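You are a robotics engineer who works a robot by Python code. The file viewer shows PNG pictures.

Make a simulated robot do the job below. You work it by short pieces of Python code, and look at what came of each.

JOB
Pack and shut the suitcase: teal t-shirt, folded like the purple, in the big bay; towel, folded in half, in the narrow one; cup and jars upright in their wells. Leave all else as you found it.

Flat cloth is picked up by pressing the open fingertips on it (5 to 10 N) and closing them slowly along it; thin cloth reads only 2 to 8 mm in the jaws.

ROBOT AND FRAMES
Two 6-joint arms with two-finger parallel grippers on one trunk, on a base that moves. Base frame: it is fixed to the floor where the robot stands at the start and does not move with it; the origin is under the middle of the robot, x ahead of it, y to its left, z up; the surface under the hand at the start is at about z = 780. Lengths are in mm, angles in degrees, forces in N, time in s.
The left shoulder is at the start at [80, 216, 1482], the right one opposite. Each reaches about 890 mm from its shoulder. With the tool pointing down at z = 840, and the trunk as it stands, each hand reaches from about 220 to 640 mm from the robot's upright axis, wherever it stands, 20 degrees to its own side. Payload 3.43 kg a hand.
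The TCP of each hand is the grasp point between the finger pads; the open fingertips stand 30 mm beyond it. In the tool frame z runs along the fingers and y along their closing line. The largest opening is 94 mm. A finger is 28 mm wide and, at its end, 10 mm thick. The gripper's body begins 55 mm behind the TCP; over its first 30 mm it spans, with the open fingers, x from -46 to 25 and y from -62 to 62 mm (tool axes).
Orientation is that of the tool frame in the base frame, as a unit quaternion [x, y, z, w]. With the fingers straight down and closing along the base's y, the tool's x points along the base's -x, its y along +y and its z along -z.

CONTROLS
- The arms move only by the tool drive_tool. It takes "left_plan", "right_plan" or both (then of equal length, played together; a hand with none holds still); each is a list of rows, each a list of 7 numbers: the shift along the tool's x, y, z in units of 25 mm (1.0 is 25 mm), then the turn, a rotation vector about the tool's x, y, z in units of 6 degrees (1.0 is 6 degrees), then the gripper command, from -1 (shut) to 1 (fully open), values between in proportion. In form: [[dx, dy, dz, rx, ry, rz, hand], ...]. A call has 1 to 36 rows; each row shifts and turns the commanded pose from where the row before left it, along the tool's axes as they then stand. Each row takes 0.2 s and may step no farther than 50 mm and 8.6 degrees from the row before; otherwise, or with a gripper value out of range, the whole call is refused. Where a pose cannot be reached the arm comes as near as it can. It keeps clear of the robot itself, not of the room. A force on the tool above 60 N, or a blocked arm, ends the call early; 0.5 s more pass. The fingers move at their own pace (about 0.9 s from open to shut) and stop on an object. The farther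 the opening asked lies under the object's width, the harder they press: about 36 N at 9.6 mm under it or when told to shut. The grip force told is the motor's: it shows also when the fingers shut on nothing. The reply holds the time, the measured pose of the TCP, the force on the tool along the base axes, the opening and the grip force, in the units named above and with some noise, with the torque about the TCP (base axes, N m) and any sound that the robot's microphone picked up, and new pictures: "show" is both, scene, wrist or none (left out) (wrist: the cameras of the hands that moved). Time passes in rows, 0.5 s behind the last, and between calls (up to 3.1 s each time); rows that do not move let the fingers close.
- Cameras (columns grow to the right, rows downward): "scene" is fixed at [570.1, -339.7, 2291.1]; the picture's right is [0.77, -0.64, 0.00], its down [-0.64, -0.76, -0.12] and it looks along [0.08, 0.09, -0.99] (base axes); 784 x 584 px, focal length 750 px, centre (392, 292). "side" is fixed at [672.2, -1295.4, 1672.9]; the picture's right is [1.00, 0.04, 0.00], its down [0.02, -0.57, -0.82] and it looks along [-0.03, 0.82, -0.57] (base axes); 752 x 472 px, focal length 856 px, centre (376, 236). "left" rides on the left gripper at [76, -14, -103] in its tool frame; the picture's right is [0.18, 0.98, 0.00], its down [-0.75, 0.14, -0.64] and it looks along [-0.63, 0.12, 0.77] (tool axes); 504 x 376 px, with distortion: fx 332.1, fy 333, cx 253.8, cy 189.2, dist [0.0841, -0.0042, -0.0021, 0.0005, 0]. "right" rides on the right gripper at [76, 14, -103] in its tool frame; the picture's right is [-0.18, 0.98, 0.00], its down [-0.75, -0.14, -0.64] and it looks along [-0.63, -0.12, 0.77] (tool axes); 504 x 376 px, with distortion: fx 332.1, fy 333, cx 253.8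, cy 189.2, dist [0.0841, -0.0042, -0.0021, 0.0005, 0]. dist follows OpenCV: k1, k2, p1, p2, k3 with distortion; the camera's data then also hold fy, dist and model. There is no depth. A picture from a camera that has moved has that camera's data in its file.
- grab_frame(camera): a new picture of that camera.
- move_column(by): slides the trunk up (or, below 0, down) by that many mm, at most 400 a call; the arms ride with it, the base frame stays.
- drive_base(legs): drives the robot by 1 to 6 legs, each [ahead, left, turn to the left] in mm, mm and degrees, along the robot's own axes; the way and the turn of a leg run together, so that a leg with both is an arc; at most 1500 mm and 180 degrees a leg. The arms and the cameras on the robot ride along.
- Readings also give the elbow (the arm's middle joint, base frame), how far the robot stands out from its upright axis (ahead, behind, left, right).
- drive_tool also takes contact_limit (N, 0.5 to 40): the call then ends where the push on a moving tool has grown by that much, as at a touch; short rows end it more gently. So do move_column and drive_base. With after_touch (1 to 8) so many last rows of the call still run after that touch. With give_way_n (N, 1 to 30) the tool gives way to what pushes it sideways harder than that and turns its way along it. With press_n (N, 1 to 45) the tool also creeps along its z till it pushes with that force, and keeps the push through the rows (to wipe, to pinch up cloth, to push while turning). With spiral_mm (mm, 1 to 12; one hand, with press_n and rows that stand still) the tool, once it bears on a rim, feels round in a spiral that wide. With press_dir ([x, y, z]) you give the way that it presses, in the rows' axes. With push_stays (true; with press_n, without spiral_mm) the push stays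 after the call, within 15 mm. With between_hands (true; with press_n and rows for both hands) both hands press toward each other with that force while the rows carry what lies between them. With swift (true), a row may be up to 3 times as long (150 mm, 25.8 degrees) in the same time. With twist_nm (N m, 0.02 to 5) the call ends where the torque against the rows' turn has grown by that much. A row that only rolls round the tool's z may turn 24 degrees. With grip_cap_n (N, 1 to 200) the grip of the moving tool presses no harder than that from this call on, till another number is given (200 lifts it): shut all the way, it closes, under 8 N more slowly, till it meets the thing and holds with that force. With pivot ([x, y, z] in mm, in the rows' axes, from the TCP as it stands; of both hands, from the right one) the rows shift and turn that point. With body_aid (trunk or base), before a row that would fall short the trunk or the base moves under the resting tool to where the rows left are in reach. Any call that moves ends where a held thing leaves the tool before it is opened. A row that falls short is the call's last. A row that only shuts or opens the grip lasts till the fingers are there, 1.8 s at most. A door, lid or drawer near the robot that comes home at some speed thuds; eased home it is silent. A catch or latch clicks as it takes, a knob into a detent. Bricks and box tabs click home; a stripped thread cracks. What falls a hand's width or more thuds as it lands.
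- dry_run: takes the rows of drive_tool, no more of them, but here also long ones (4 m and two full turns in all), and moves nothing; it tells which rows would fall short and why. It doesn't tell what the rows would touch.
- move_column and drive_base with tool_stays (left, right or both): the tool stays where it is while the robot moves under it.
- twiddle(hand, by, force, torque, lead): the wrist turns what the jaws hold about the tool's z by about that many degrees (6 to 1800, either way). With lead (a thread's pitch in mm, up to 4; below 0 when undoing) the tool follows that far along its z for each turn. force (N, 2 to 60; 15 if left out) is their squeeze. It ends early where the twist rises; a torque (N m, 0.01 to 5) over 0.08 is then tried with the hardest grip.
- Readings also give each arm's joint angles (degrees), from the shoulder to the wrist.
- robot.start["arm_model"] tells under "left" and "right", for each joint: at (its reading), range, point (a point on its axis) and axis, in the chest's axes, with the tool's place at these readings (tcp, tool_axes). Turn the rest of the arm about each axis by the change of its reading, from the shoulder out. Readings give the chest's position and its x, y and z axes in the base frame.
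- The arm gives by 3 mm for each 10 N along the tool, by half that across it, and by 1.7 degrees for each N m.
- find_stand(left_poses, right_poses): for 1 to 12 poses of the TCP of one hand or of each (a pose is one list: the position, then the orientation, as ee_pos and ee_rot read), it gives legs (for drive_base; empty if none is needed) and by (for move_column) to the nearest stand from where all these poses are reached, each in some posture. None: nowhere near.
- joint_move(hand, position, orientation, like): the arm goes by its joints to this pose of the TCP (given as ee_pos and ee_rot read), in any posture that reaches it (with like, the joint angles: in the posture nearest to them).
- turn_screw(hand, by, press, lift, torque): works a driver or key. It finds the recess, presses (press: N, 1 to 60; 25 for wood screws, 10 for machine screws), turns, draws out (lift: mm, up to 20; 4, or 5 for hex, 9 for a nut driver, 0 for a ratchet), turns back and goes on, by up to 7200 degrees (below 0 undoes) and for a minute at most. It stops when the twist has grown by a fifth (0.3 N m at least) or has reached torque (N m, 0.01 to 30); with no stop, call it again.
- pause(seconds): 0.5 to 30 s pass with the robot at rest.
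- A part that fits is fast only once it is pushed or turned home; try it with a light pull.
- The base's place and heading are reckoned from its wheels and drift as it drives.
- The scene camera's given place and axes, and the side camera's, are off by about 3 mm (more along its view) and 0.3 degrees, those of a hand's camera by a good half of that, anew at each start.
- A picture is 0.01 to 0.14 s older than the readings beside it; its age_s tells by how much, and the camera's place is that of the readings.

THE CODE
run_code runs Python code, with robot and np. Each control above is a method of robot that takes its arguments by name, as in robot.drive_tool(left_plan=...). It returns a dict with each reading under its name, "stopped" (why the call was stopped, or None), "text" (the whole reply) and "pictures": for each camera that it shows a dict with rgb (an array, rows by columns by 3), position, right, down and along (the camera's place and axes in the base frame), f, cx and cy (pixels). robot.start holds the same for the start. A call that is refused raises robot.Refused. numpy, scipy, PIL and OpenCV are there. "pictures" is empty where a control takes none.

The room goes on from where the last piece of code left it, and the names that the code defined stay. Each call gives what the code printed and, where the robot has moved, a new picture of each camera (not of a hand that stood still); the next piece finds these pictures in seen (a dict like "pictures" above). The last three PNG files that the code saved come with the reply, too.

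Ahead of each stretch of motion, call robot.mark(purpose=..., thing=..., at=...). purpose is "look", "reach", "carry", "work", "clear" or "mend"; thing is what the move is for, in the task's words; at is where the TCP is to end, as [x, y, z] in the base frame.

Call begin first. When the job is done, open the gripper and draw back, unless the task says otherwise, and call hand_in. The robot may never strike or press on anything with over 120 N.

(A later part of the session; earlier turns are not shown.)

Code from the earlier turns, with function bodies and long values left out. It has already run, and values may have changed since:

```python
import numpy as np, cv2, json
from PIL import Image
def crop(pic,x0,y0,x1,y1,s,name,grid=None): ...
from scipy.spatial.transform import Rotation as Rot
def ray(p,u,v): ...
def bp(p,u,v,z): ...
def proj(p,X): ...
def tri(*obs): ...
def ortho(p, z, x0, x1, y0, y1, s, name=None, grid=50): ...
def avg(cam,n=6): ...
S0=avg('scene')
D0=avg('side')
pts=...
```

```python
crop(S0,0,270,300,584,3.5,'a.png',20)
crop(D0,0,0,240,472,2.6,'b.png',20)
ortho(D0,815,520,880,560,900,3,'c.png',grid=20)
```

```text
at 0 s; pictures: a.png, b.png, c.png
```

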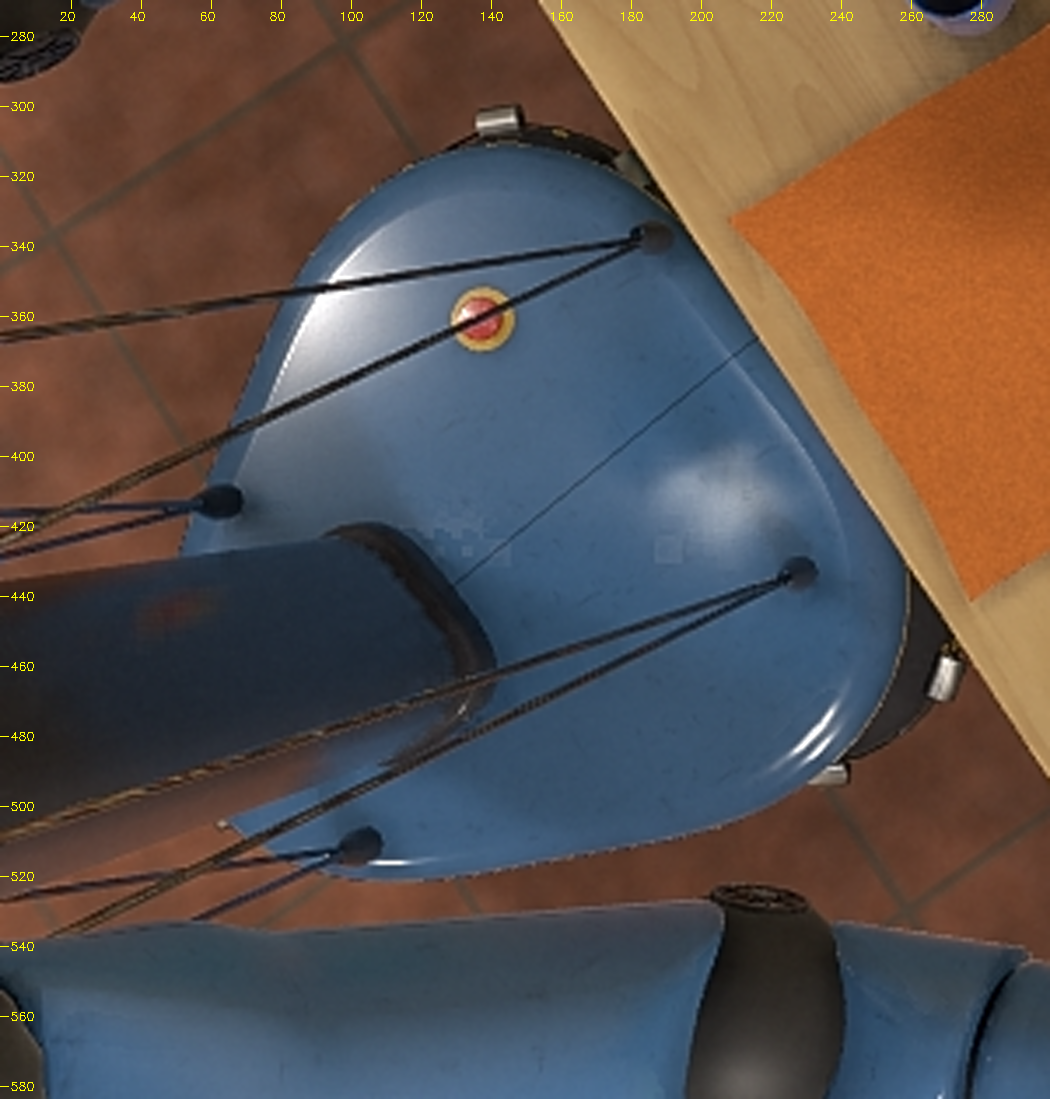

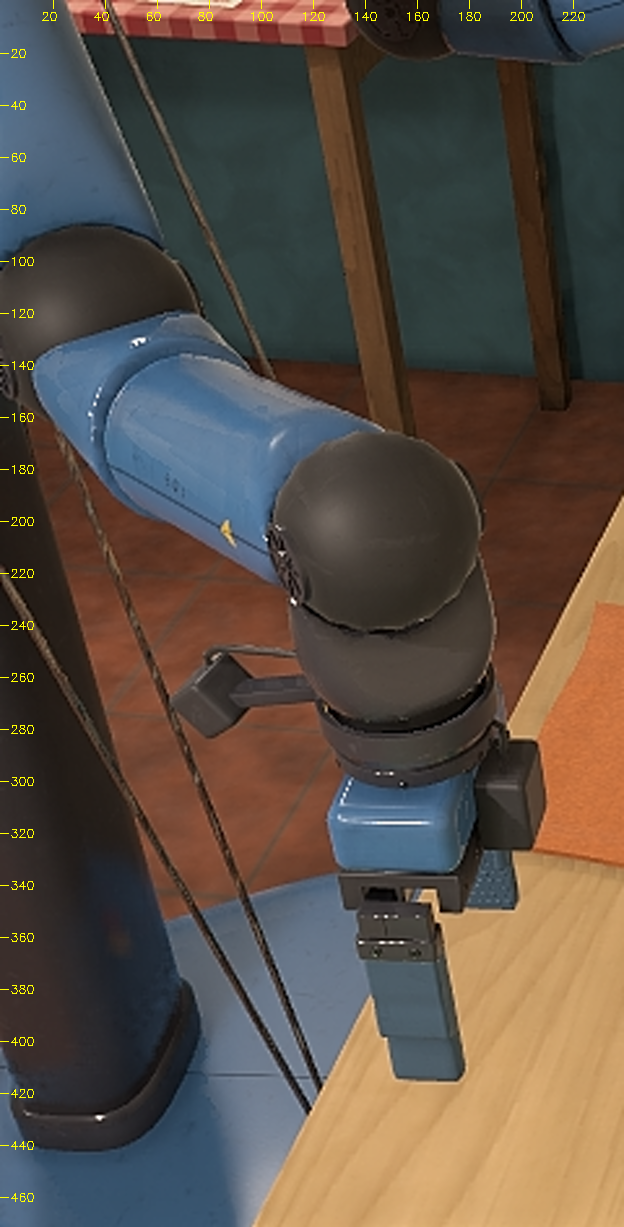

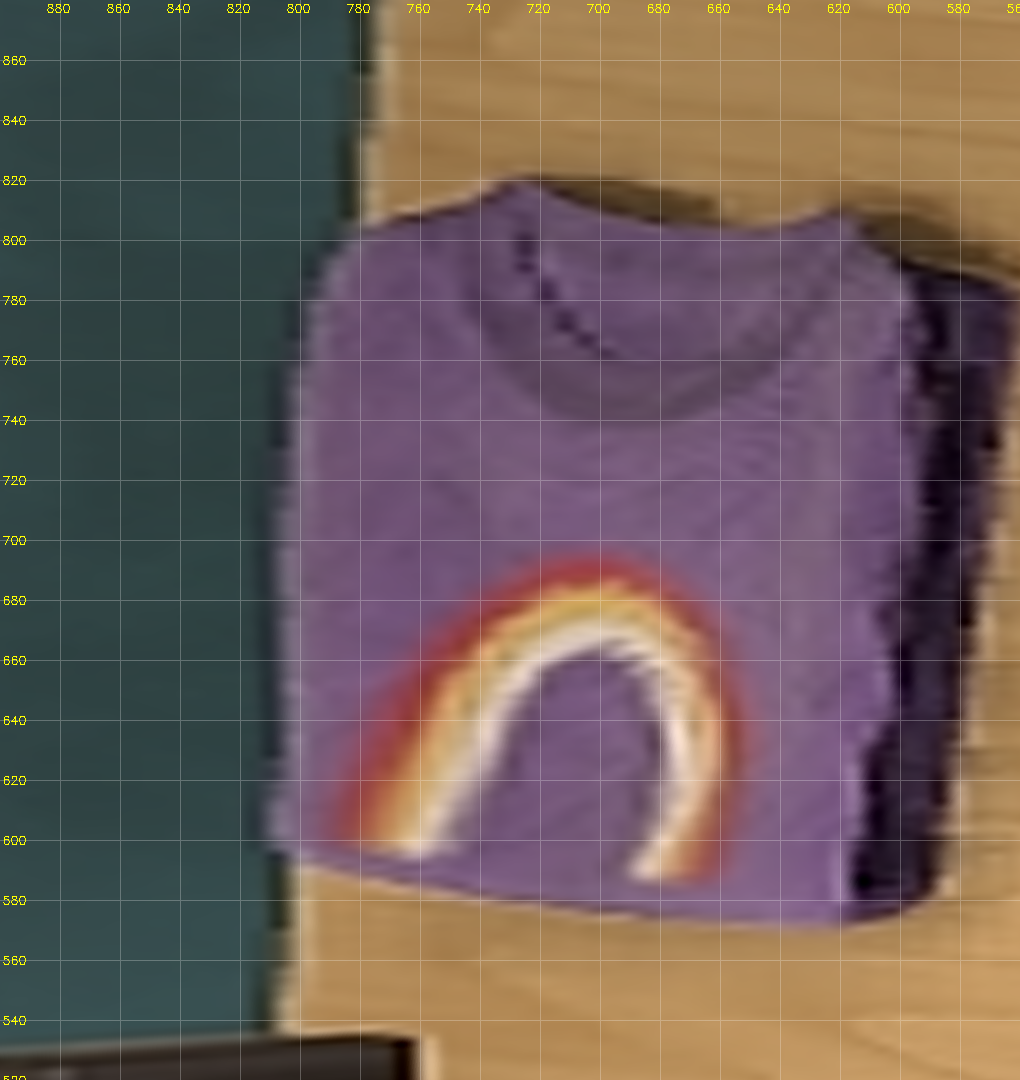

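```python
for z in (200,250,300,350):
    print(z,[bp(S0,*p,z).round()[:2].tolist() for p in [(186,337),(228,433),(63,413),(103,511),(130,436),(215,367),(142,304),(270,463)]])
def plane(p,a,b):
    n=np.cross(ray(p,*a),ray(p,*b)); n/=np.linalg.norm(n); return n,n@p['position']
def line_at(pl1,pl2,z):
    A=np.array([pl1[0][:2],pl2[0][:2]]); b=np.array([pl1[1]-pl1[0][2]*z,pl2[1]-pl2[0][2]*z]); return np.linalg.solve(A,b).round()
for sc in [((228,433),(0,509)),((228,433),(14,537))]:
  for sd in [((123,419),(23,170)),((118,427),(0,220))]:
    print(sc,sd,[line_at(plane(S0,*sc),plane(D0,*sd),z).tolist() for z in (250,500,780,1100)])
for sc in [((186,337),(0,367)),((186,337),(0,425))]:
    print(sc,[line_at(plane(S0,*sc),plane(D0,(103,143),(42,0)),z).tolist() for z in (250,500,780,1100)])
print(tri((S0,130,436),(D0,72,412)))
AM=robot.start['arm_model']
IDX=[0,1,3,4,5,6]
def fk(h,q,full=False):
    m=AM[h]; R=np.eye(3); t=np.zeros(3); pts=[]
    for i in range(7):
        p=np.array(m['point'][i]); pts.append(R@p+t)
        a=np.array(m['axis'][i])
        if np.linalg.norm(a)<.5: continue
        Ri=Rot.from_rotvec(a/np.linalg.norm(a)*np.radians(q[i]-m['at'][i])).as_matrix()
        t=R@(p-Ri@p)+t; R=R@Ri
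    T=R@np.array(m['tcp'])+t; A=R@np.array(m['tool_axes']).T
    return (T,A,pts) if full else (T,A)
from scipy.optimize import least_squares
def ik(h,p,A,q0=None):
    m=AM[h]; q0=np.array(m['at'] if q0 is None else q0,float); rg=np.array(m['range'])[IDX]
    def f(x):
        q=np.zeros(7); q[IDX]=x; T,B=fk(h,q)
        return np.r_[T-p,200*Rot.from_matrix(A@B.T).as_rotvec()]
    r=least_squares(f,np.clip(q0[IDX],rg[:,0]+1.1,rg[:,1]-1.1),bounds=(rg[:,0]+1,rg[:,1]-1))
    q=np.zeros(7); q[IDX]=r.x; return q,np.linalg.norm(r.fun)
DOWN=np.diag([-1.,1,-1])
def Rz(a): return Rot.from_euler('z',a,degrees=True).as_matrix()
def Ry(a): return Rot.from_euler('y',a,degrees=True).as_matrix()
def Rx(a): return Rot.from_euler('x',a,degrees=True).as_matrix()
# reach straight ahead of the shoulder for several tilts and chest heights
for tilt in (0,15,30,45):
  for cz in (1480,1400,1300,1250,1200,1150,1100):
    ok=[x for x in range(250,950,25) if ik('left',np.array([x,216,815-cz]),Ry(-tilt)@DOWN)[1]<1]
    print(tilt,cz,(ok[0],ok[-1]) if ok else None)
```

```text
200 [[213.0, 128.0], [139.0, -154.0], [-176.0, 181.0], [-250.0, -99.0], [-72.0, 13.0], [223.0, 11.0], [176.0, 280.0], [177.0, -291.0]]
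250 [[222.0, 117.0], [149.0, -158.0], [-158.0, 168.0], [-231.0, -105.0], [-57.0, 4.0], [232.0, 2.0], [185.0, 265.0], [186.0, -292.0]]
300 [[230.0, 106.0], [159.0, -163.0], [-140.0, 156.0], [-211.0, -111.0], [-42.0, -4.0], [240.0, -6.0], [194.0, 250.0], [195.0, -293.0]]
350 [[239.0, 94.0], [170.0, -167.0], [-122.0, 143.0], [-192.0, -116.0], [-26.0, -13.0], [248.0, -14.0], [204.0, 236.0], [205.0, -294.0]]
((228, 433), (0, 509)) ((123, 419), (23, 170)) [[162.0, -163.0], [125.0, -150.0], [84.0, -136.0], [37.0, -120.0]]
((228, 433), (0, 509)) ((118, 427), (0, 220)) [[168.0, -166.0], [88.0, -135.0], [-2.0, -102.0], [-105.0, -63.0]]
((228, 433), (14, 537)) ((123, 419), (23, 170)) [[161.0, -161.0], [133.0, -163.0], [102.0, -166.0], [66.0, -169.0]]
((228, 433), (14, 537)) ((118, 427), (0, 220)) [[165.0, -162.0], [103.0, -156.0], [32.0, -148.0], [-48.0, -140.0]]
((186, 337), (0, 367)) [[227.0, 114.0], [177.0, 113.0], [122.0, 112.0], [58.0, 110.0]]
((186, 337), (0, 425)) [[226.0, 116.0], [195.0, 79.0], [160.0, 37.0], [121.0, -11.0]]
(array([-44.9,  -3.3, 293.5]), [1.3, 1.3])
0 1480 (250, 575)
0 1400 (250, 625)
0 1300 (250, 700)
0 1250 (550, 725)
0 1200 (625, 725)
0 1150 (675, 750)
0 1100 (725, 750)
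15 1480 (250, 625)
15 1400 (250, 675)
15 1300 (250, 750)
15 1250 (275, 775)
15 1200 (475, 775)
15 1150 (600, 800)
15 1100 (675, 800)
30 1480 (250, 650)
30 1400 (250, 725)
30 1300 (250, 775)
30 1250 (275, 800)
30 1200 (375, 825)
30 1150 (425, 825)
30 1100 (525, 850)
45 1480 (250, 650)
45 1400 (250, 725)
45 1300 (250, 800)
45 1250 (250, 825)
45 1200 (375, 850)
45 1150 (425, 875)
45 1100 (475, 875)
at 0 s; pictures: none, as the robot has not moved
```

```python
L0=avg('left');R0=avg('right')
def fingers(p,A,op):
    out=[]
    for s in(-1,1):
        for a in(-14,14):
            for b in(op/2,op/2+10): out.append(p+A@np.array([a,s*b,30]))
    return np.array(out)
def overlay(pic,X,x0,y0,x1,y1,s):
    c=cv2.resize(np.ascontiguousarray(pic['rgb'][y0:y1,x0:x1]),None,fx=s,fy=s,interpolation=cv2.INTER_CUBIC)
    for u,v in proj(pic,X): cv2.circle(c,(int((u-x0+.5)*s),int((v-y0+.5)*s)),2,(255,0,0),-1)
    return c
FL=fingers(np.array(robot.start['left_ee_pos']),DOWN,93.9);FR=fingers(np.array(robot.start['right_ee_pos']),DOWN,93.9)
a=np.hstack([overlay(D0,FL,305,50,365,120,8),overlay(D0,FR,140,330,210,430,8)[:560,:],overlay(S0,FL,170,160,230,230,8)])
b=np.hstack([overlay(D0,FR,140,360,210,430,8),overlay(S0,FR,380,514,500,584,8)])
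Image.fromarray(np.vstack([a,b[:,:a.shape[1]]])).save('a.png')
crop(L0,0,0,504,250,2.8,'b.png',20)
crop(R0,200,0,504,250,4,'c.png',20)
```

```text
at 0 s; pictures: a.png, b.png, c.png
```

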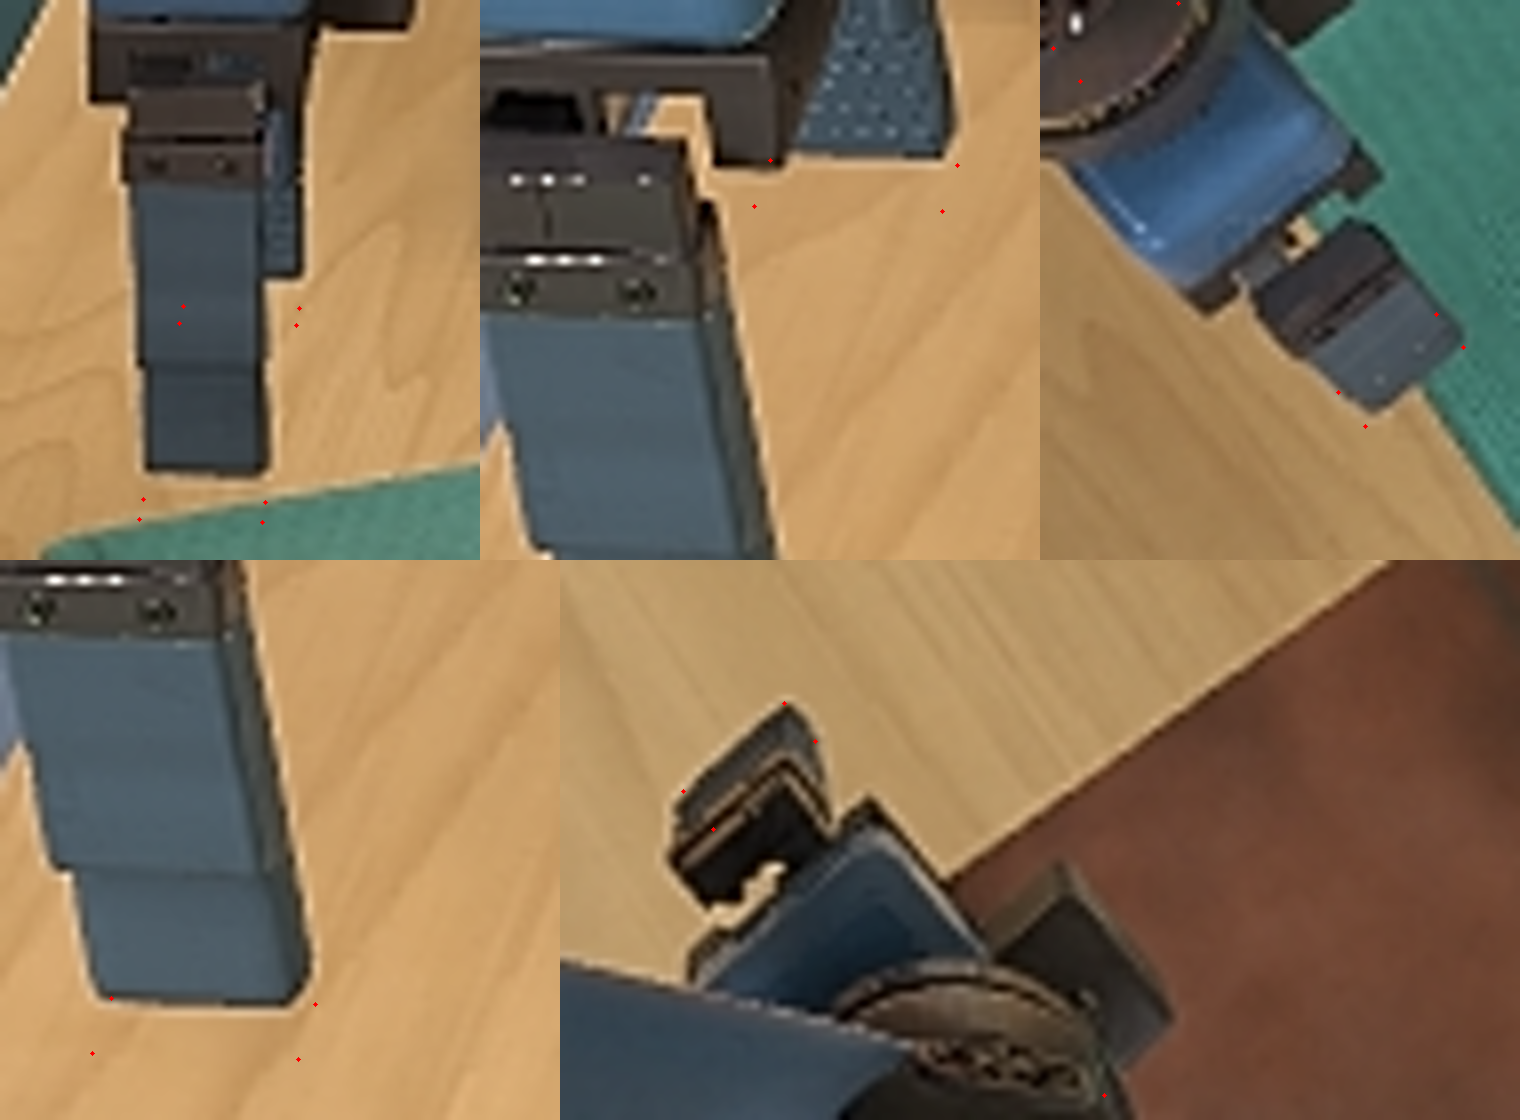

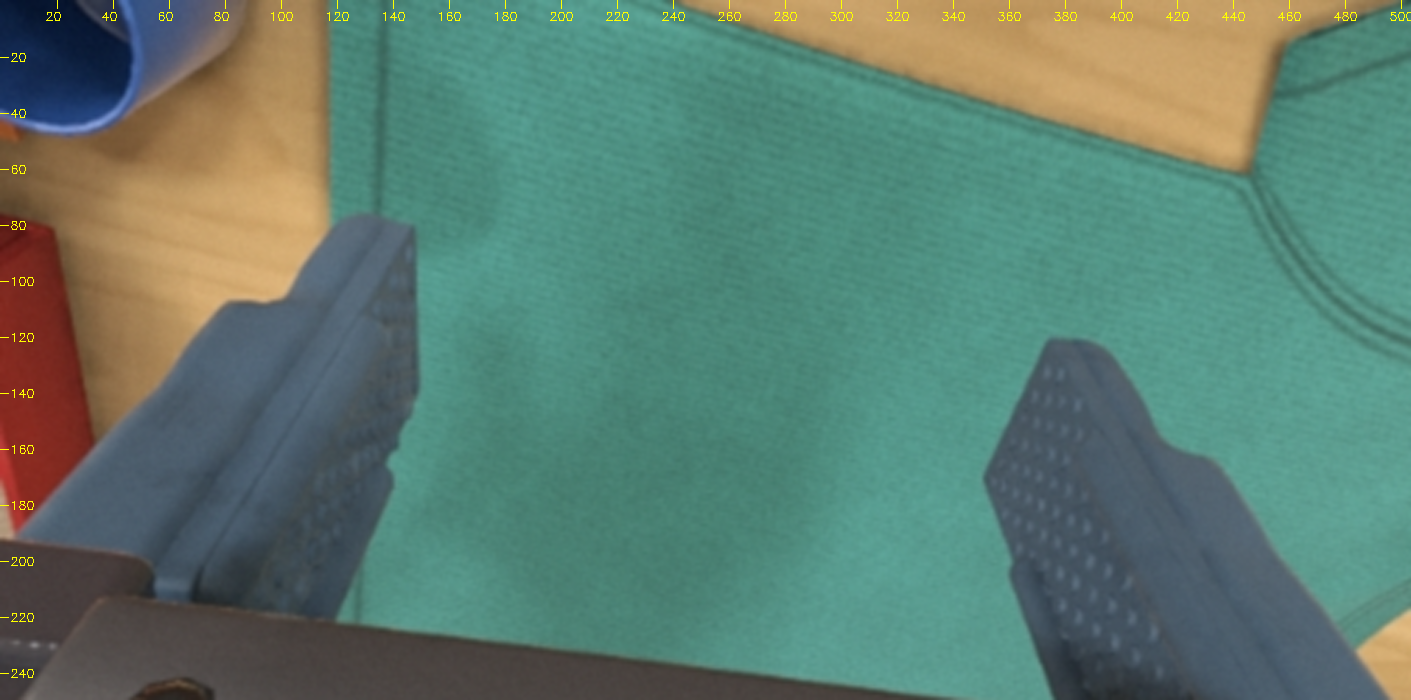

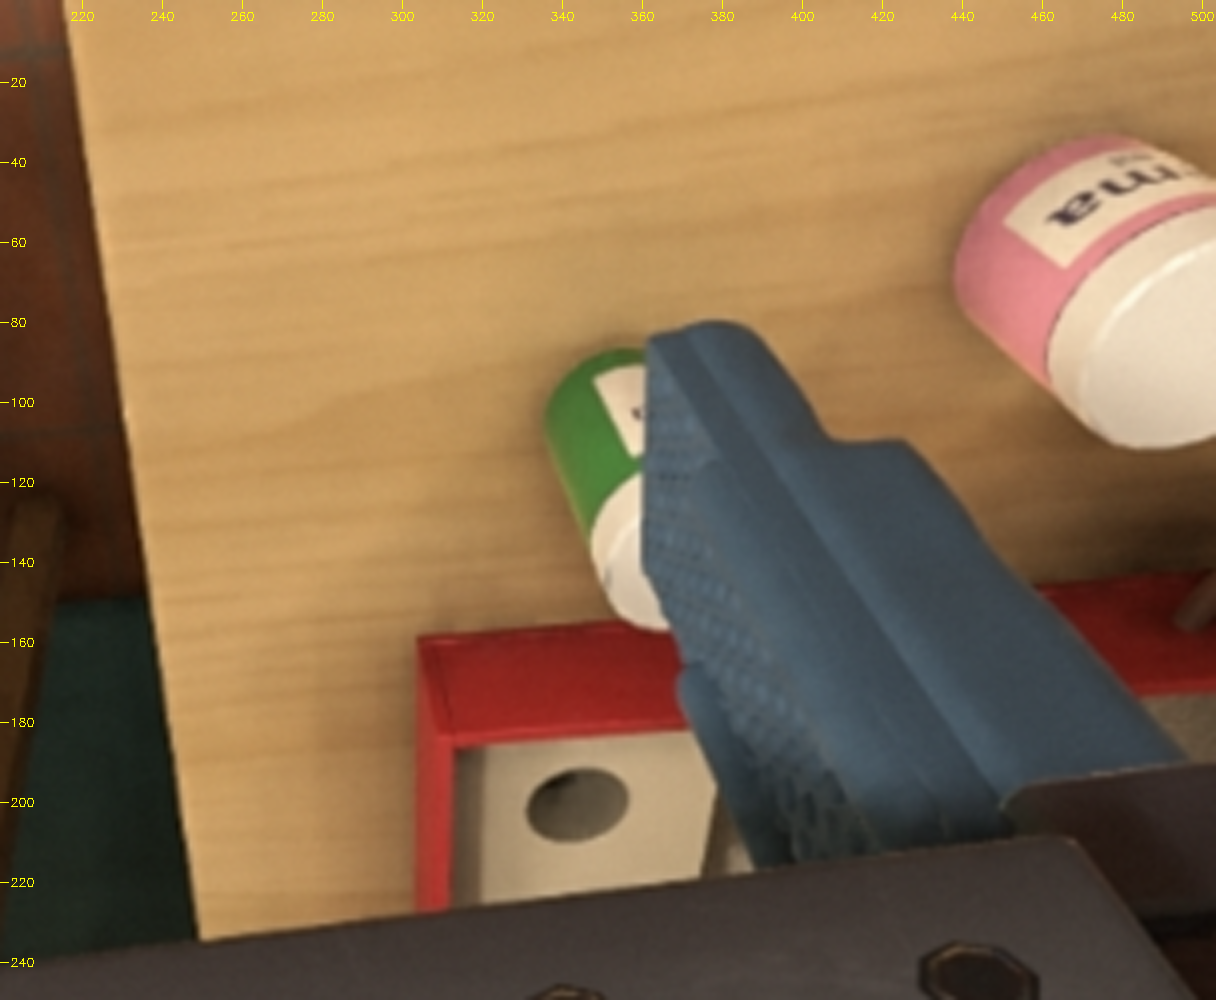

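```python
pl=np.array(robot.start['left_ee_pos']);pr=np.array(robot.start['right_ee_pos'])
known=[('D',pl+[-13.5,-57,-30],(322.75,108.5)),('D',pl+[13.5,-57,-30],(337.75,108.9)),('D',pl+[13.5,47,-30],(342,84.3)),
('D',pr+[-13.5,-57,-30],(151.75,414.9)),('D',pr+[13.5,-57,-30],(176.4,415.3)),('D',pr+[13.5,47,-30],(197.4,349.3)),
('S',pl+[13.5,-57,-30],(222.8,202)),('S',pl+[-13.5,-57,-30],(210.9,211.6)),('S',pr+[13.5,57,-30],(407.9,531.3)),('S',pr+[-13.5,57,-30],(394.5,543.1))]
tracks={k:{'S':a,'D':b} for k,(a,b) in pts.items() if k not in('sleeve near tip','towel near left','divider front','lid left front edge outer')}
tracks['well1']['R']=(343.8,200.6); tracks['case front right']['R']=(303.5,183.5)
tracks['armpit near']={'L':(446,62),'D':(346,139)}; tracks['sleeve near low']={'L':(458,15),'D':(327.5,140)}
def adj(p,d):
    q=dict(p); R=Rot.from_rotvec(np.radians(d[:3])).as_matrix()
    for k in('right','down','along'): q[k]=R@np.array(p[k])
    q['position']=np.array(p['position'])+d[3:6]; return q
C0={'S':S0,'D':D0,'L':L0,'R':R0}; names=list(tracks)
X0=np.array([tri(*[(C0[c],*uv) for c,uv in tracks[n].items()])[0] for n in names])
def res(x):
    C={c:adj(C0[c],x[6*i:6*i+6]) for i,c in enumerate('SDLR')}; X=x[24:].reshape(-1,3); r=[]
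    for i,c in enumerate('SDLR'):
        s=1 if c in'SD' else .55; r+=list(x[6*i:6*i+3]/(.3*s))+list(x[6*i+3:6*i+6]/(3*s))
    for c,Pk,uv in known: r+=list((proj(C[c],Pk)-uv)/.7)
    for n,Xi in zip(names,X):
        for c,uv in tracks[n].items(): r+=list((proj(C[c],Xi)-uv)/.5)
    ix=names.index
    for grp in (['well1','well2','well3','well4'],['case front left','case front right','case back left'],['shirt hem far','armpit far','collar near','armpit near']):
        z=X[[ix(g) for g in grp],2]; r+=list((z-z.mean())/1.)
    return np.array(r)
sol=least_squares(res,np.r_[np.zeros(24),X0.ravel()]); x=sol.x
print(x[:24].reshape(4,6).round(2),np.sqrt((sol.fun**2).mean()))
dS,dD,dL,dR=x[:24].reshape(4,6)
AT=-5.6
def uv_(X): X=np.asarray(X,float); return X@Rz(AT)      # base -> table axes
def xy_(U): U=np.asarray(U,float); return U@Rz(AT).T
W={n:Xi for n,Xi in zip(names,x[24:].reshape(-1,3))}
for n in names: print(n,W[n].round(1),uv_(W[n]).round(1))
S1=adj(S0,dS);D1=adj(D0,dD)
```

```text
[[-0.    0.06  0.04 -0.14 -0.11 -2.61]
 [-0.34  0.04  0.14  2.92 -1.91  0.03]
 [-0.04 -0.05 -0.04  0.81 -0.67 -0.09]
 [ 0.09 -0.03  0.07  2.07  3.56 -0.2 ]] 0.7023919350105966
shirt hem far [874.3  15.7 781.9] [868.5 101.  781.9]
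armpit far [903.  305.  781.2] [868.9 391.7 781.2]
sleeve far low [937.2 285.5 784.5] [904.9 375.6 784.5]
collar near [682.3 534.1 780.9] [626.9 598.1 780.9]
towel far left [598.7 -53.3 780.7] [601.1   5.4 780.7]
towel far right [ 572.  -310.9  782.1] [ 599.6 -253.6  782.1]
case front left [630.8 -56.1 829.8] [633.3   5.7 829.8]
case front right [ 582.4 -572.3  830.8] [ 635.5 -512.7  830.8]
case back left [937.6 -85.9 830.3] [941.5   6.  830.3]
well1 [ 633.1 -528.7  810.6] [ 681.7 -464.4  810.6]
well2 [ 694.7 -536.1  810.5] [ 743.7 -465.8  810.5]
well3 [ 762.7 -542.7  810.4] [ 812.  -465.7  810.4]
well4 [ 838.2 -549.6  810.6] [ 887.8 -465.2  810.6]
yellow top [ 500.  -345.7  852.1] [ 531.4 -295.3  852.1]
pink top [ 495.3 -410.9  844.5] [ 533.  -360.6  844.5]
green top [ 519.7 -514.6  857.2] [ 567.4 -461.4  857.2]
cup top [539.3  -7.4 849.6] [537.5  45.2 849.6]
divider back [ 907.8 -340.3  820.4] [ 936.7 -250.1  820.4]
lid right front edge inner [ 946.9 -605.6 1136.3] [1001.5 -510.3 1136.3]
lid right front edge outer [ 993.3 -610.  1128.5] [1048.  -510.2 1128.5]
lid left front edge inner [ 996.7  -90.2 1135.6] [1000.8    7.5 1135.6]
armpit near [536.  342.2 780.7] [500.  392.9 780.7]
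sleeve near low [498.4 327.2 785.2] [464.1 374.3 785.2]
at 0 s; pictures: none, as the robot has not moved
```

```python
def totab(p):
    q=dict(p)
    for k in('right','down','along','position'): q[k]=uv_(p[k])
    return q
def FS(n=4): return totab(adj(avg('scene',n),dS))
def FD(n=4): return totab(adj(avg('side',n),dD))
ST=totab(S1);DT=totab(D1)
ortho(ST,782,300,1020,-20,760,1.6,'a.png')
ortho(DT,782,300,1020,-20,960,1.4,'b.png')
for n,uv in dict(hemnear=(249,254),tipnear=(109.5,131),shoulder=(141,71),edge1=(154,290),edge2=(345,560),edge0=(0,112)).items(): print(n,bp(ST,*uv,782).round(1))
print('purple corner',tri((ST,100,25),(DT,371,82.5)))
for z in (795,805,815): print(z,[bp(DT,*uv,z).round()[:2].tolist() for uv in[(367.5,77),(381,47.5),(461,52),(469,60.5),(467,79),(458,83)]])
print('bottom',[bp(DT,*uv,780).round()[:2].tolist() for uv in[(371,82.5),(456,89)]])
```

```text
hemnear [506.4  97.6 782. ]
tipnear [408.2 478.2 782. ]
shoulder [531.3 551.8 782. ]
edge1 [307.4 144.1 782. ]
edge2 [ 332.4 -511.7  782. ]
edge0 [241.3 641.8 782. ]
purple corner (array([512.7, 688.9, 778.7]), [0.8, 0.8])
795 [[504.0, 684.0], [512.0, 870.0], [720.0, 869.0], [744.0, 818.0], [745.0, 706.0], [725.0, 680.0]]
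805 [[508.0, 662.0], [515.0, 846.0], [721.0, 845.0], [744.0, 794.0], [745.0, 684.0], [725.0, 658.0]]
815 [[511.0, 640.0], [518.0, 822.0], [722.0, 821.0], [745.0, 771.0], [746.0, 662.0], [726.0, 637.0]]
bottom [[512.0, 686.0], [721.0, 678.0]]
at 0 s; pictures: a.png, b.png
```

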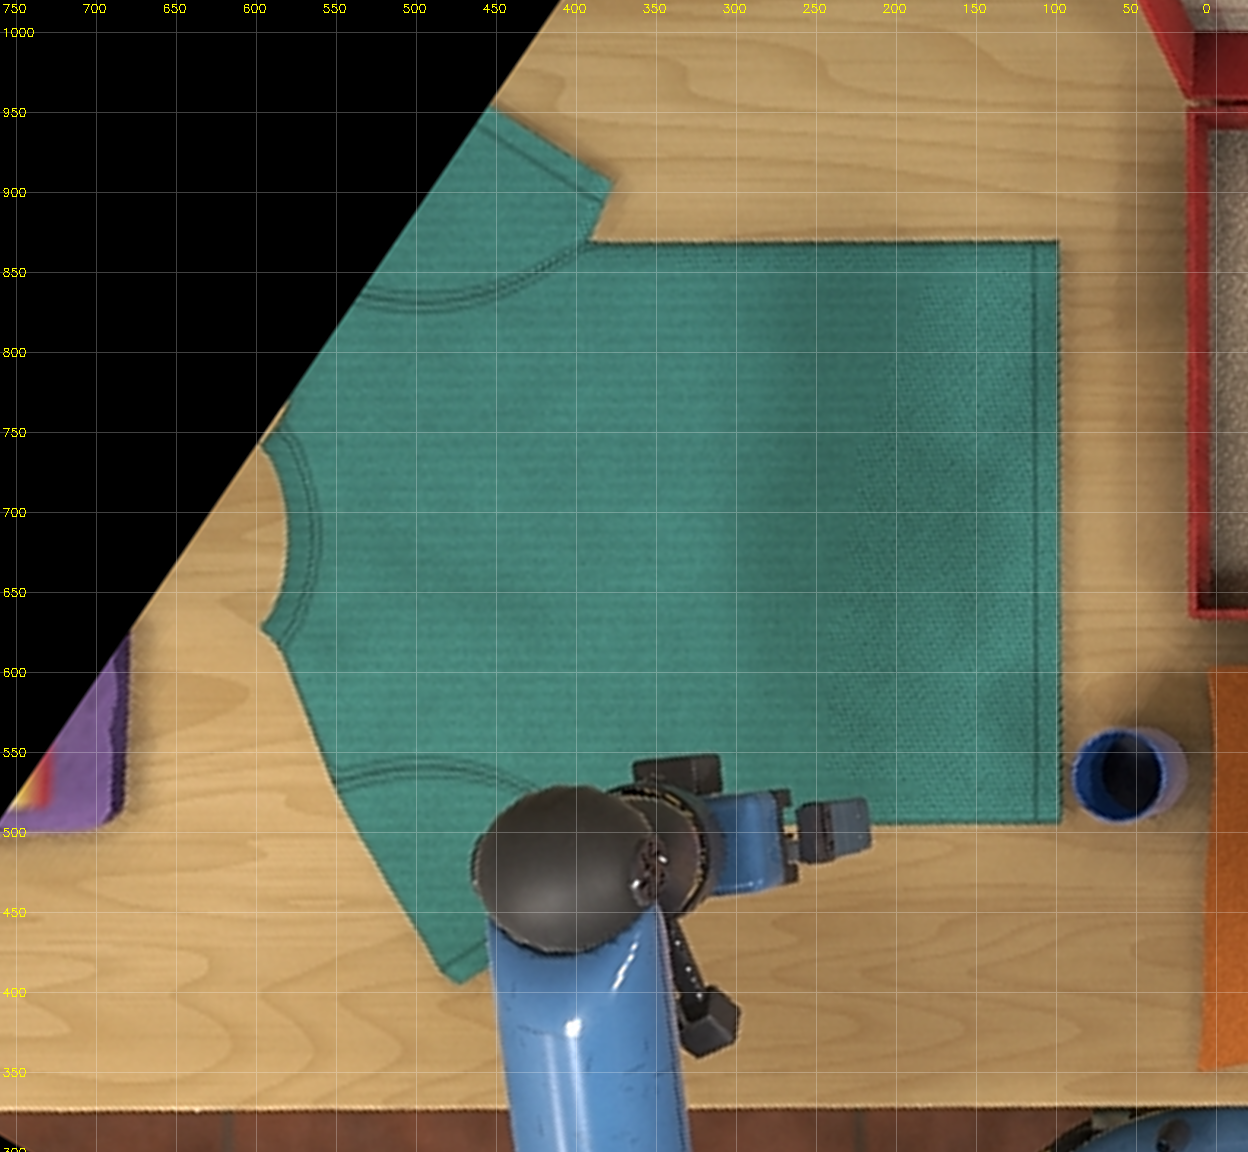

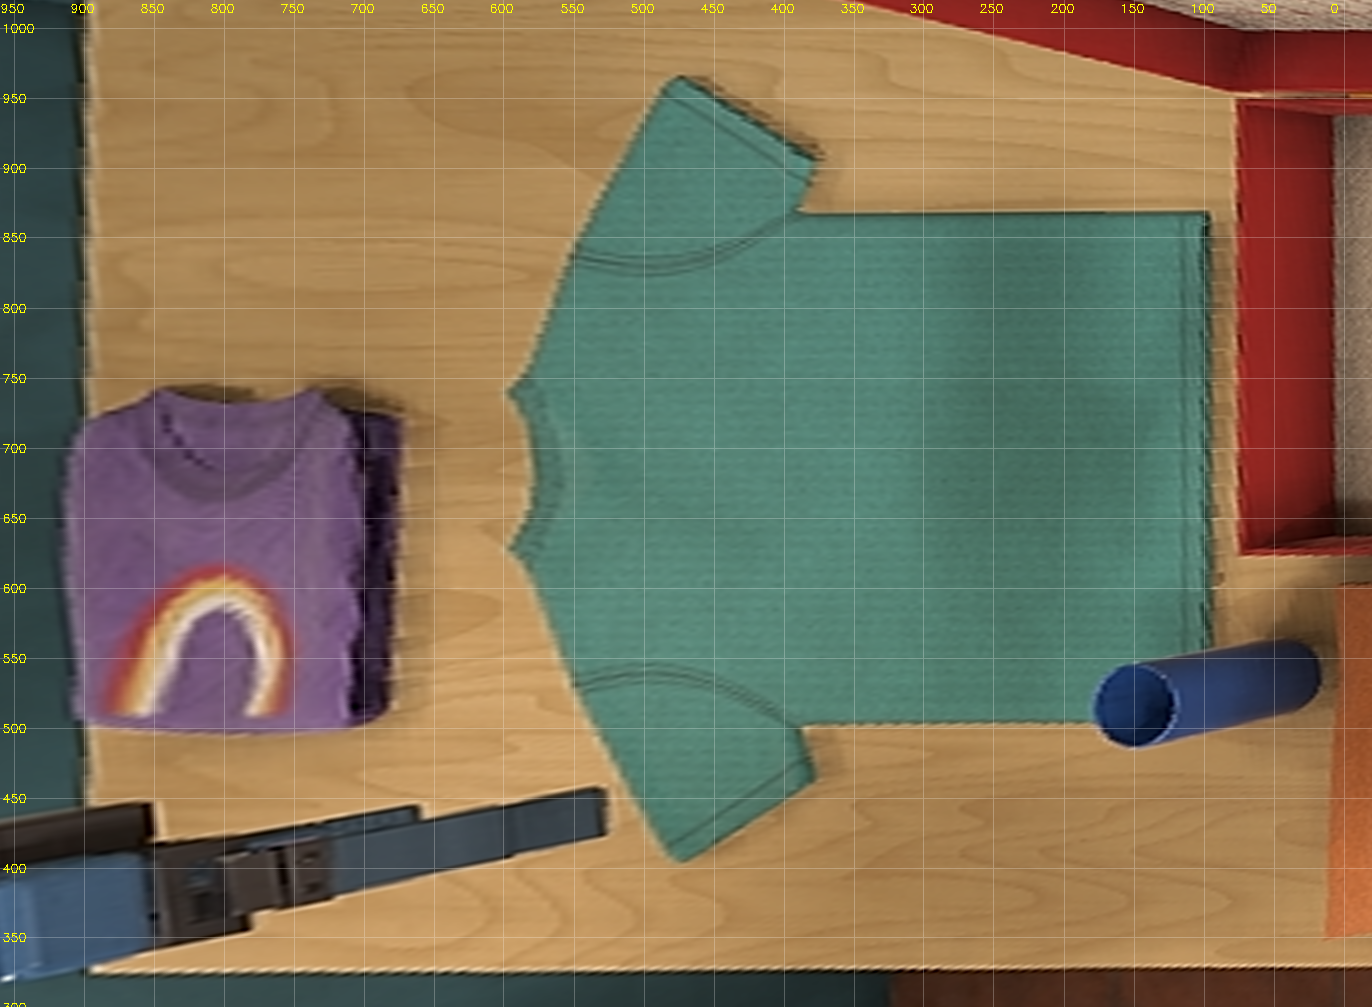

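```python
from scipy.spatial.transform import Slerp
from scipy.interpolate import CubicSpline, PchipInterpolator
ST8=dict(robot.start)
def upd(r):
    for k,v in r.items():
        if k not in('pictures',): ST8[k]=v
    return r
def cur(h):
    return uv_(ST8[h+'_ee_pos']), Rz(-AT)@Rot.from_quat(ST8[h+'_ee_rot']).as_matrix()
def O(yaw=0,lu=0,lv=0):
    # yaw about z from the default; lu: body leans toward the robot (-u); lv: body leans to +v
    return Ry(-lu)@Rx(-lv)@Rz(yaw)@DOWN
def g_(mm): return float(np.clip(mm/47.-1,-1,1))
def rows(h,poses,start=None):
    p,A=cur(h) if start is None else start; out=[]
    for q,B,g in poses:
        q=np.asarray(q,float)
        out.append([*(A.T@(q-p)/25),*(np.degrees(Rot.from_matrix(A.T@B).as_rotvec())/6),g]); p,A=q,B
    return [[float(x) for x in r] for r in out]
def ease(n):
    t=np.arange(1,n+1)/n; return .35*t+.65*(t*t*(3-2*t))
def spline(way,n,tk=None):
    # way: list of (p,A,g), the first is the start
    Pw=np.array([w[0] for w in way],float); Rw=Rot.from_matrix([w[1] for w in way])
    if tk is None:
        d=np.maximum(np.linalg.norm(np.diff(Pw,axis=0),axis=1),5.5*np.degrees((Rw[:-1].inv()*Rw[1:]).magnitude()))+1e-3
        tk=np.r_[0,np.cumsum(d)]/d.sum()
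    s=np.clip(ease(n),0,1); Ps=PchipInterpolator(tk,Pw)(s); Rs=Slerp(tk,Rw)(np.clip(s,tk[0],tk[-1])).as_matrix(); gs=np.interp(s,tk,[w[2] for w in way])
    return [(a,b,float(c)) for a,b,c in zip(Ps,Rs,gs)]
def okrows(r): r=np.array(r); return np.linalg.norm(r[:,:3],axis=1).max()<1.9 and np.linalg.norm(r[:,3:6],axis=1).max()<1.38
def chk(h,poses,stand,q0=None,verbose=False):
    cu,cv,hd,cz=stand; Rc=Rz(hd); out=[]; q=q0
    for p,A,*_ in poses:
        q,e=ik(h,Rc.T@(np.asarray(p,float)-[cu,cv,cz]),Rc.T@A,q); T,B,pp=fk(h,q,True)
        out.append((e,q,[Rc@a+[cu,cv,cz] for a in pp]))
        if verbose: print(h,np.round(p),round(e,1),q.round()[IDX],'elbow',out[-1][2][3].round())
    return out
def stand_now():
    c=uv_(ST8['chest position']); ax=ST8['chest axes'][0]; return (c[0],c[1],np.degrees(np.arctan2(ax[1],ax[0]))-AT,c[2])
def tell(r):
    upd(r); print('stopped:',r['stopped'],'clock',r['clock'])
    for h in('left','right'):
        p,A=cur(h); print(' ',h,p.round(1),'z-axis',A[:,2].round(3),'y',A[:,1].round(2),'F',r[h+'_wrist_force'],'open',r[h+'_opening'],'grip',r[h+'_gripper_force'])
    ex={k:v for k,v in r.items() if k not in robot.start}
    if ex: print(ex)
    return r
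ZT=779
for cz in (1481,1420,1360,1300):
    st=(135,300,-6,cz); print(cz)
    L=[((440,470,812),O(-90)),((385,470,820),O(-90)),((500,470,935),O(-90,-5)),((650,470,825),O(-90,-10)),((650,470,825),O(-90,-20))]
    R=[((526,114,812),O(90)),((470,114,820),O(90)),((520,114,855),O(90,-5)),((565,114,825),O(90,-10)),((565,114,825),O(90,-20))]
    print([ (round(e),round(q[5])) for e,q,_ in chk('left',L,st)],[(round(e),round(q[5])) for e,q,_ in chk('right',R,st)])
for cz in (1340,1300,1270,1240):
    st=(135,300,-6,cz); print('far',cz)
    L=[((862,470,860),O(-90)),((862,470,810),O(-90)),((720,470,935),O(-90,20)),((590,470,825),O(-90,35))]
    R=[((778,114,860),O(90)),((778,114,810),O(90)),((720,114,855),O(90,20)),((665,114,825),O(90,35))]
    print([ (round(e),round(q[5]),round(p[3][2])) for e,q,p in chk('left',L,st)],[(round(e),round(q[5]),round(p[3][2])) for e,q,p in chk('right',R,st)])
```

```text
1481
[(0, -76), (0, -74), (0, -105), (0, -84), (0, -85)] [(0, -78), (0, -80), (0, -91), (0, -87), (0, -92)]
1420
[(0, -87), (0, -84), (7, -114), (0, -97), (0, -101)] [(0, -90), (0, -91), (0, -102), (0, -99), (0, -105)]
1360
[(0, -97), (0, -95), (39, -114), (0, -108), (0, -113)] [(0, -100), (0, -102), (0, -113), (0, -110), (10, -114)]
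1300
[(0, -108), (0, -106), (70, -114), (16, -114), (40, -114)] [(0, -111), (0, -113), (30, -114), (23, -114), (50, -114)]
far 1340
[(0, -74, 1190), (16, -66, 1170), (161, -83, 1235), (231, -66, 1066)] [(0, -91, 1095), (0, -79, 1110), (0, -84, 1005), (0, -65, 978)]
far 1300
[(0, -89, 1108), (3, -72, 1149), (170, -89, 1219), (252, -75, 1082)] [(0, -99, 1053), (0, -89, 1056), (0, -91, 968), (0, -72, 938)]
far 1270
[(0, -95, 1073), (0, -84, 1086), (0, -113, 941), (0, -77, 913)] [(0, -104, 1026), (0, -95, 1023), (0, -96, 942), (0, -77, 909)]
far 1240
[(0, -100, 1044), (0, -91, 1045), (11, -114, 914), (0, -82, 881)] [(0, -108, 1001), (0, -100, 994), (0, -101, 917), (0, -82, 881)]
at 0 s; pictures: none, as the robot has not moved
```

```python
def pose7(p,A): return [float(a) for a in xy_(p)]+[float(a) for a in Rot.from_matrix(Rz(AT)@A).as_quat()]
for ul,ur in ((800,740),(862,780),(930,845)):
    r=robot.find_stand(left_poses=[pose7((ul,470,812),O(-90))],right_poses=[pose7((ur,114,812),O(90))])
    print(ul,r if not isinstance(r,dict) else {k:v for k,v in r.items() if k!='pictures'})
for p in ((888,-465,870),(1010,-250,1180)):
    r=robot.find_stand(right_poses=[pose7(p,O(0))]); print(p,r)
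```

```text
800 {'stopped': None, 'text': 'legs: [[225.0, 300.0, 0.0], [0.0, 0.0, -15.0]]\nby: -200.0', 'legs': [[225.0, 300.0, 0.0], [0.0, 0.0, -15.0]], 'by': -200.0}
862 {'stopped': None, 'text': 'legs: [[225.0, 375.0, 0.0], [0.0, 0.0, -15.0]]\nby: -300.0', 'legs': [[225.0, 375.0, 0.0], [0.0, 0.0, -15.0]], 'by': -300.0}
930 {'stopped': None, 'text': 'legs: None\nby: None', 'legs': None, 'by': None}
(888, -465, 870) {'stopped': None, 'text': 'legs: [[150.0, -225.0, 0.0], [0.0, 0.0, 30.0]]\nby: -200.0', 'legs': [[150.0, -225.0, 0.0], [0.0, 0.0, 30.0]], 'by': -200.0, 'pictures': {}}
(1010, -250, 1180) {'stopped': None, 'text': 'legs: [[150.0, -225.0, 0.0], [0.0, 0.0, 60.0]]\nby: 0.0', 'legs': [[150.0, -225.0, 0.0], [0.0, 0.0, 60.0]], 'by': 0.0, 'pictures': {}}
at 0 s; pictures: scene, side
```

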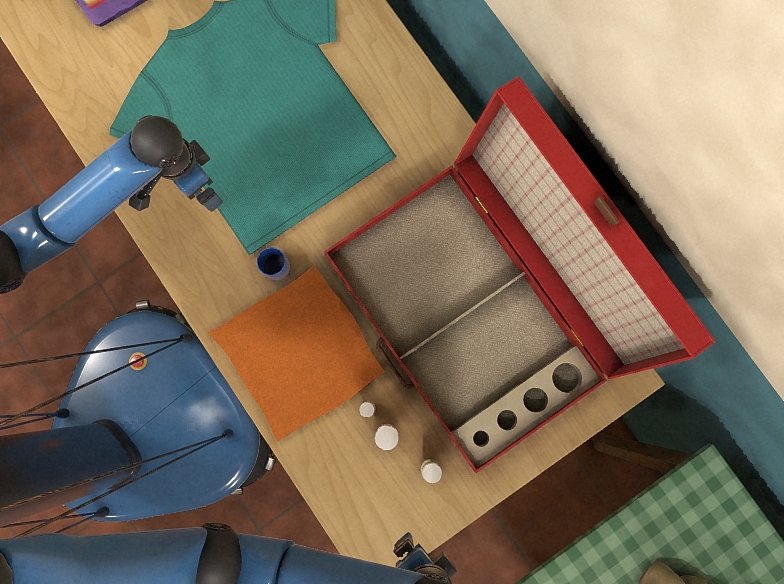

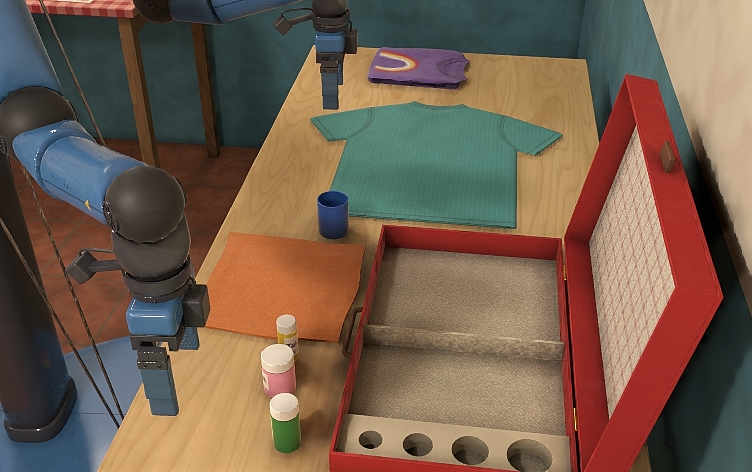

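```python
def leg_to(u,v,hd):
    s=stand_now(); th=hd-s[2]; d=np.array([u-s[0],v-s[1],0])@Rz(s[2]+th/2)
    k=np.sinc(np.radians(th)/2/np.pi); return [float(d[0]/k),float(d[1]/k),float(th)]
def mark(purpose,thing,at): robot.mark(purpose=purpose,thing=thing,at=[float(a) for a in xy_(at).round()])
print(leg_to(143,300,-6))
mark('reach','teal t-shirt',(440,470,812))
r=tell(robot.drive_base(legs=[leg_to(143,300,-6)])); print(stand_now(), r['robot x, y, heading'])
```

```text
[141.78590591023706, 301.0703321177716, -11.6]
stopped: None clock 2.8
  left [ 690.   411.3 1000.5] z-axis [-0.002 -0.002 -1.   ] y [ 0.1   0.99 -0.  ] F [0.3, -2.2, -0.7] open 93.9 grip 0.0
  right [ 498.6 -336.2 1015.2] z-axis [-0.002 -0.002 -1.   ] y [ 0.1   0.99 -0.  ] F [2.1, -0.5, -2.2] open 93.9 grip 0.0
(np.float64(146.98390046707704), np.float64(307.6112205422364), np.float64(-5.977352785132041), np.float64(1481.4)) [173.2, 293.4, -11.7]
at 3 s; pictures: scene, right, left, side
```

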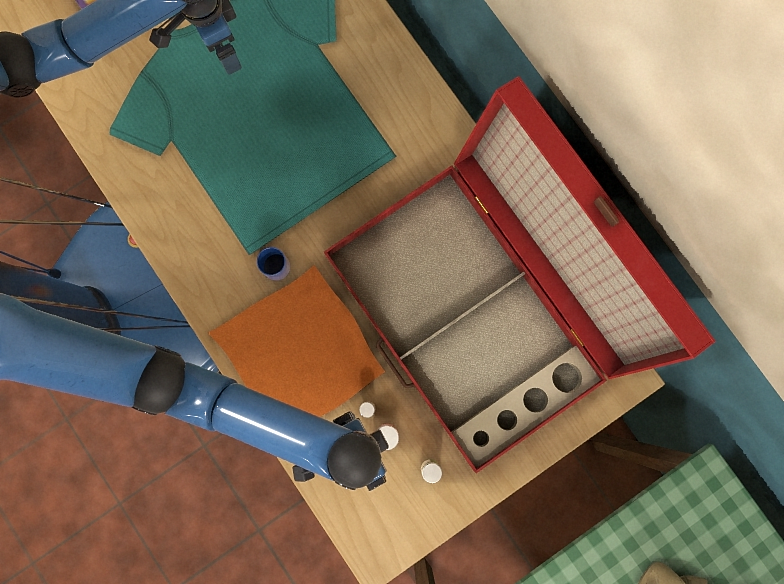

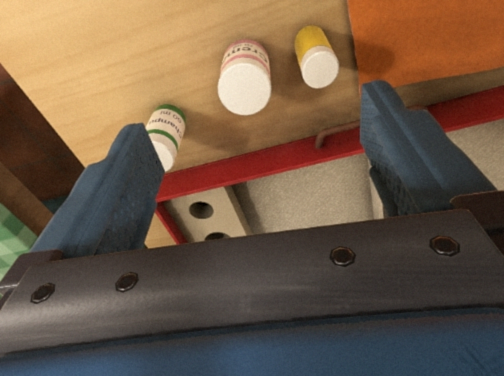

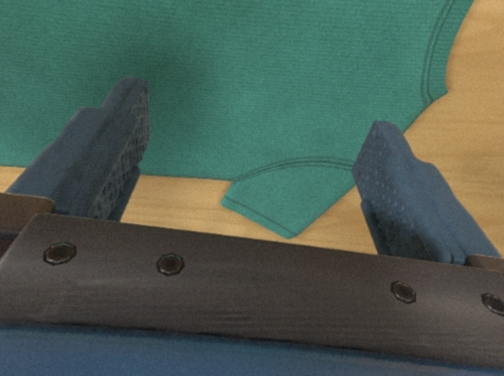

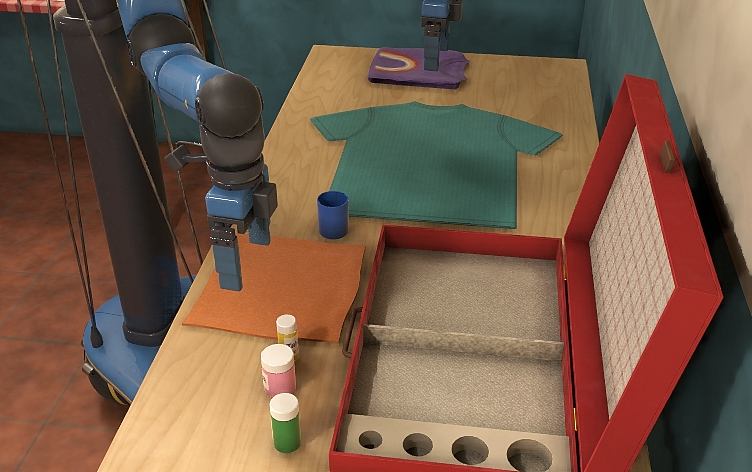

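```python
def HC(h,n=3): return totab(avg(h,n))
L1=HC('left');R1=HC('right');S2=FS();D2=FD()
for n,uv,z in (('armpit far',(232,181.5),781),('cuff low',(222.5,205),784),('tip',(290,238),782),('collar near',(446,93),781)): print(n,bp(L1,*uv,z).round(1))
for n,uv,z in (('yellow top',(320,69.5),852),('pink top',(244.5,89),844.5),('well1',(201,210),810.5),('towel',(360,88),781)): print(n,bp(R1,*uv,z).round(1))
a=ortho(L1,782,600,1020,250,650,1.5); b=ortho(D2,782,600,1020,250,650,1.5)
Image.fromarray(np.hstack([a,b])).save('a.png')
crop(R1,130,10,380,250,4,'b.png',10)
```

```text
armpit far [870.4 398.3 781. ]
cuff low [908.  387.6 784. ]
tip [966. 485. 782.]
collar near [742.3 605.9 781. ]
yellow top [ 534.  -292.7  852. ]
pink top [ 534.7 -356.   844.5]
well1 [ 684.  -462.4  810.5]
towel [ 594.6 -250.4  781. ]
at 3 s; pictures: a.png, b.png
```

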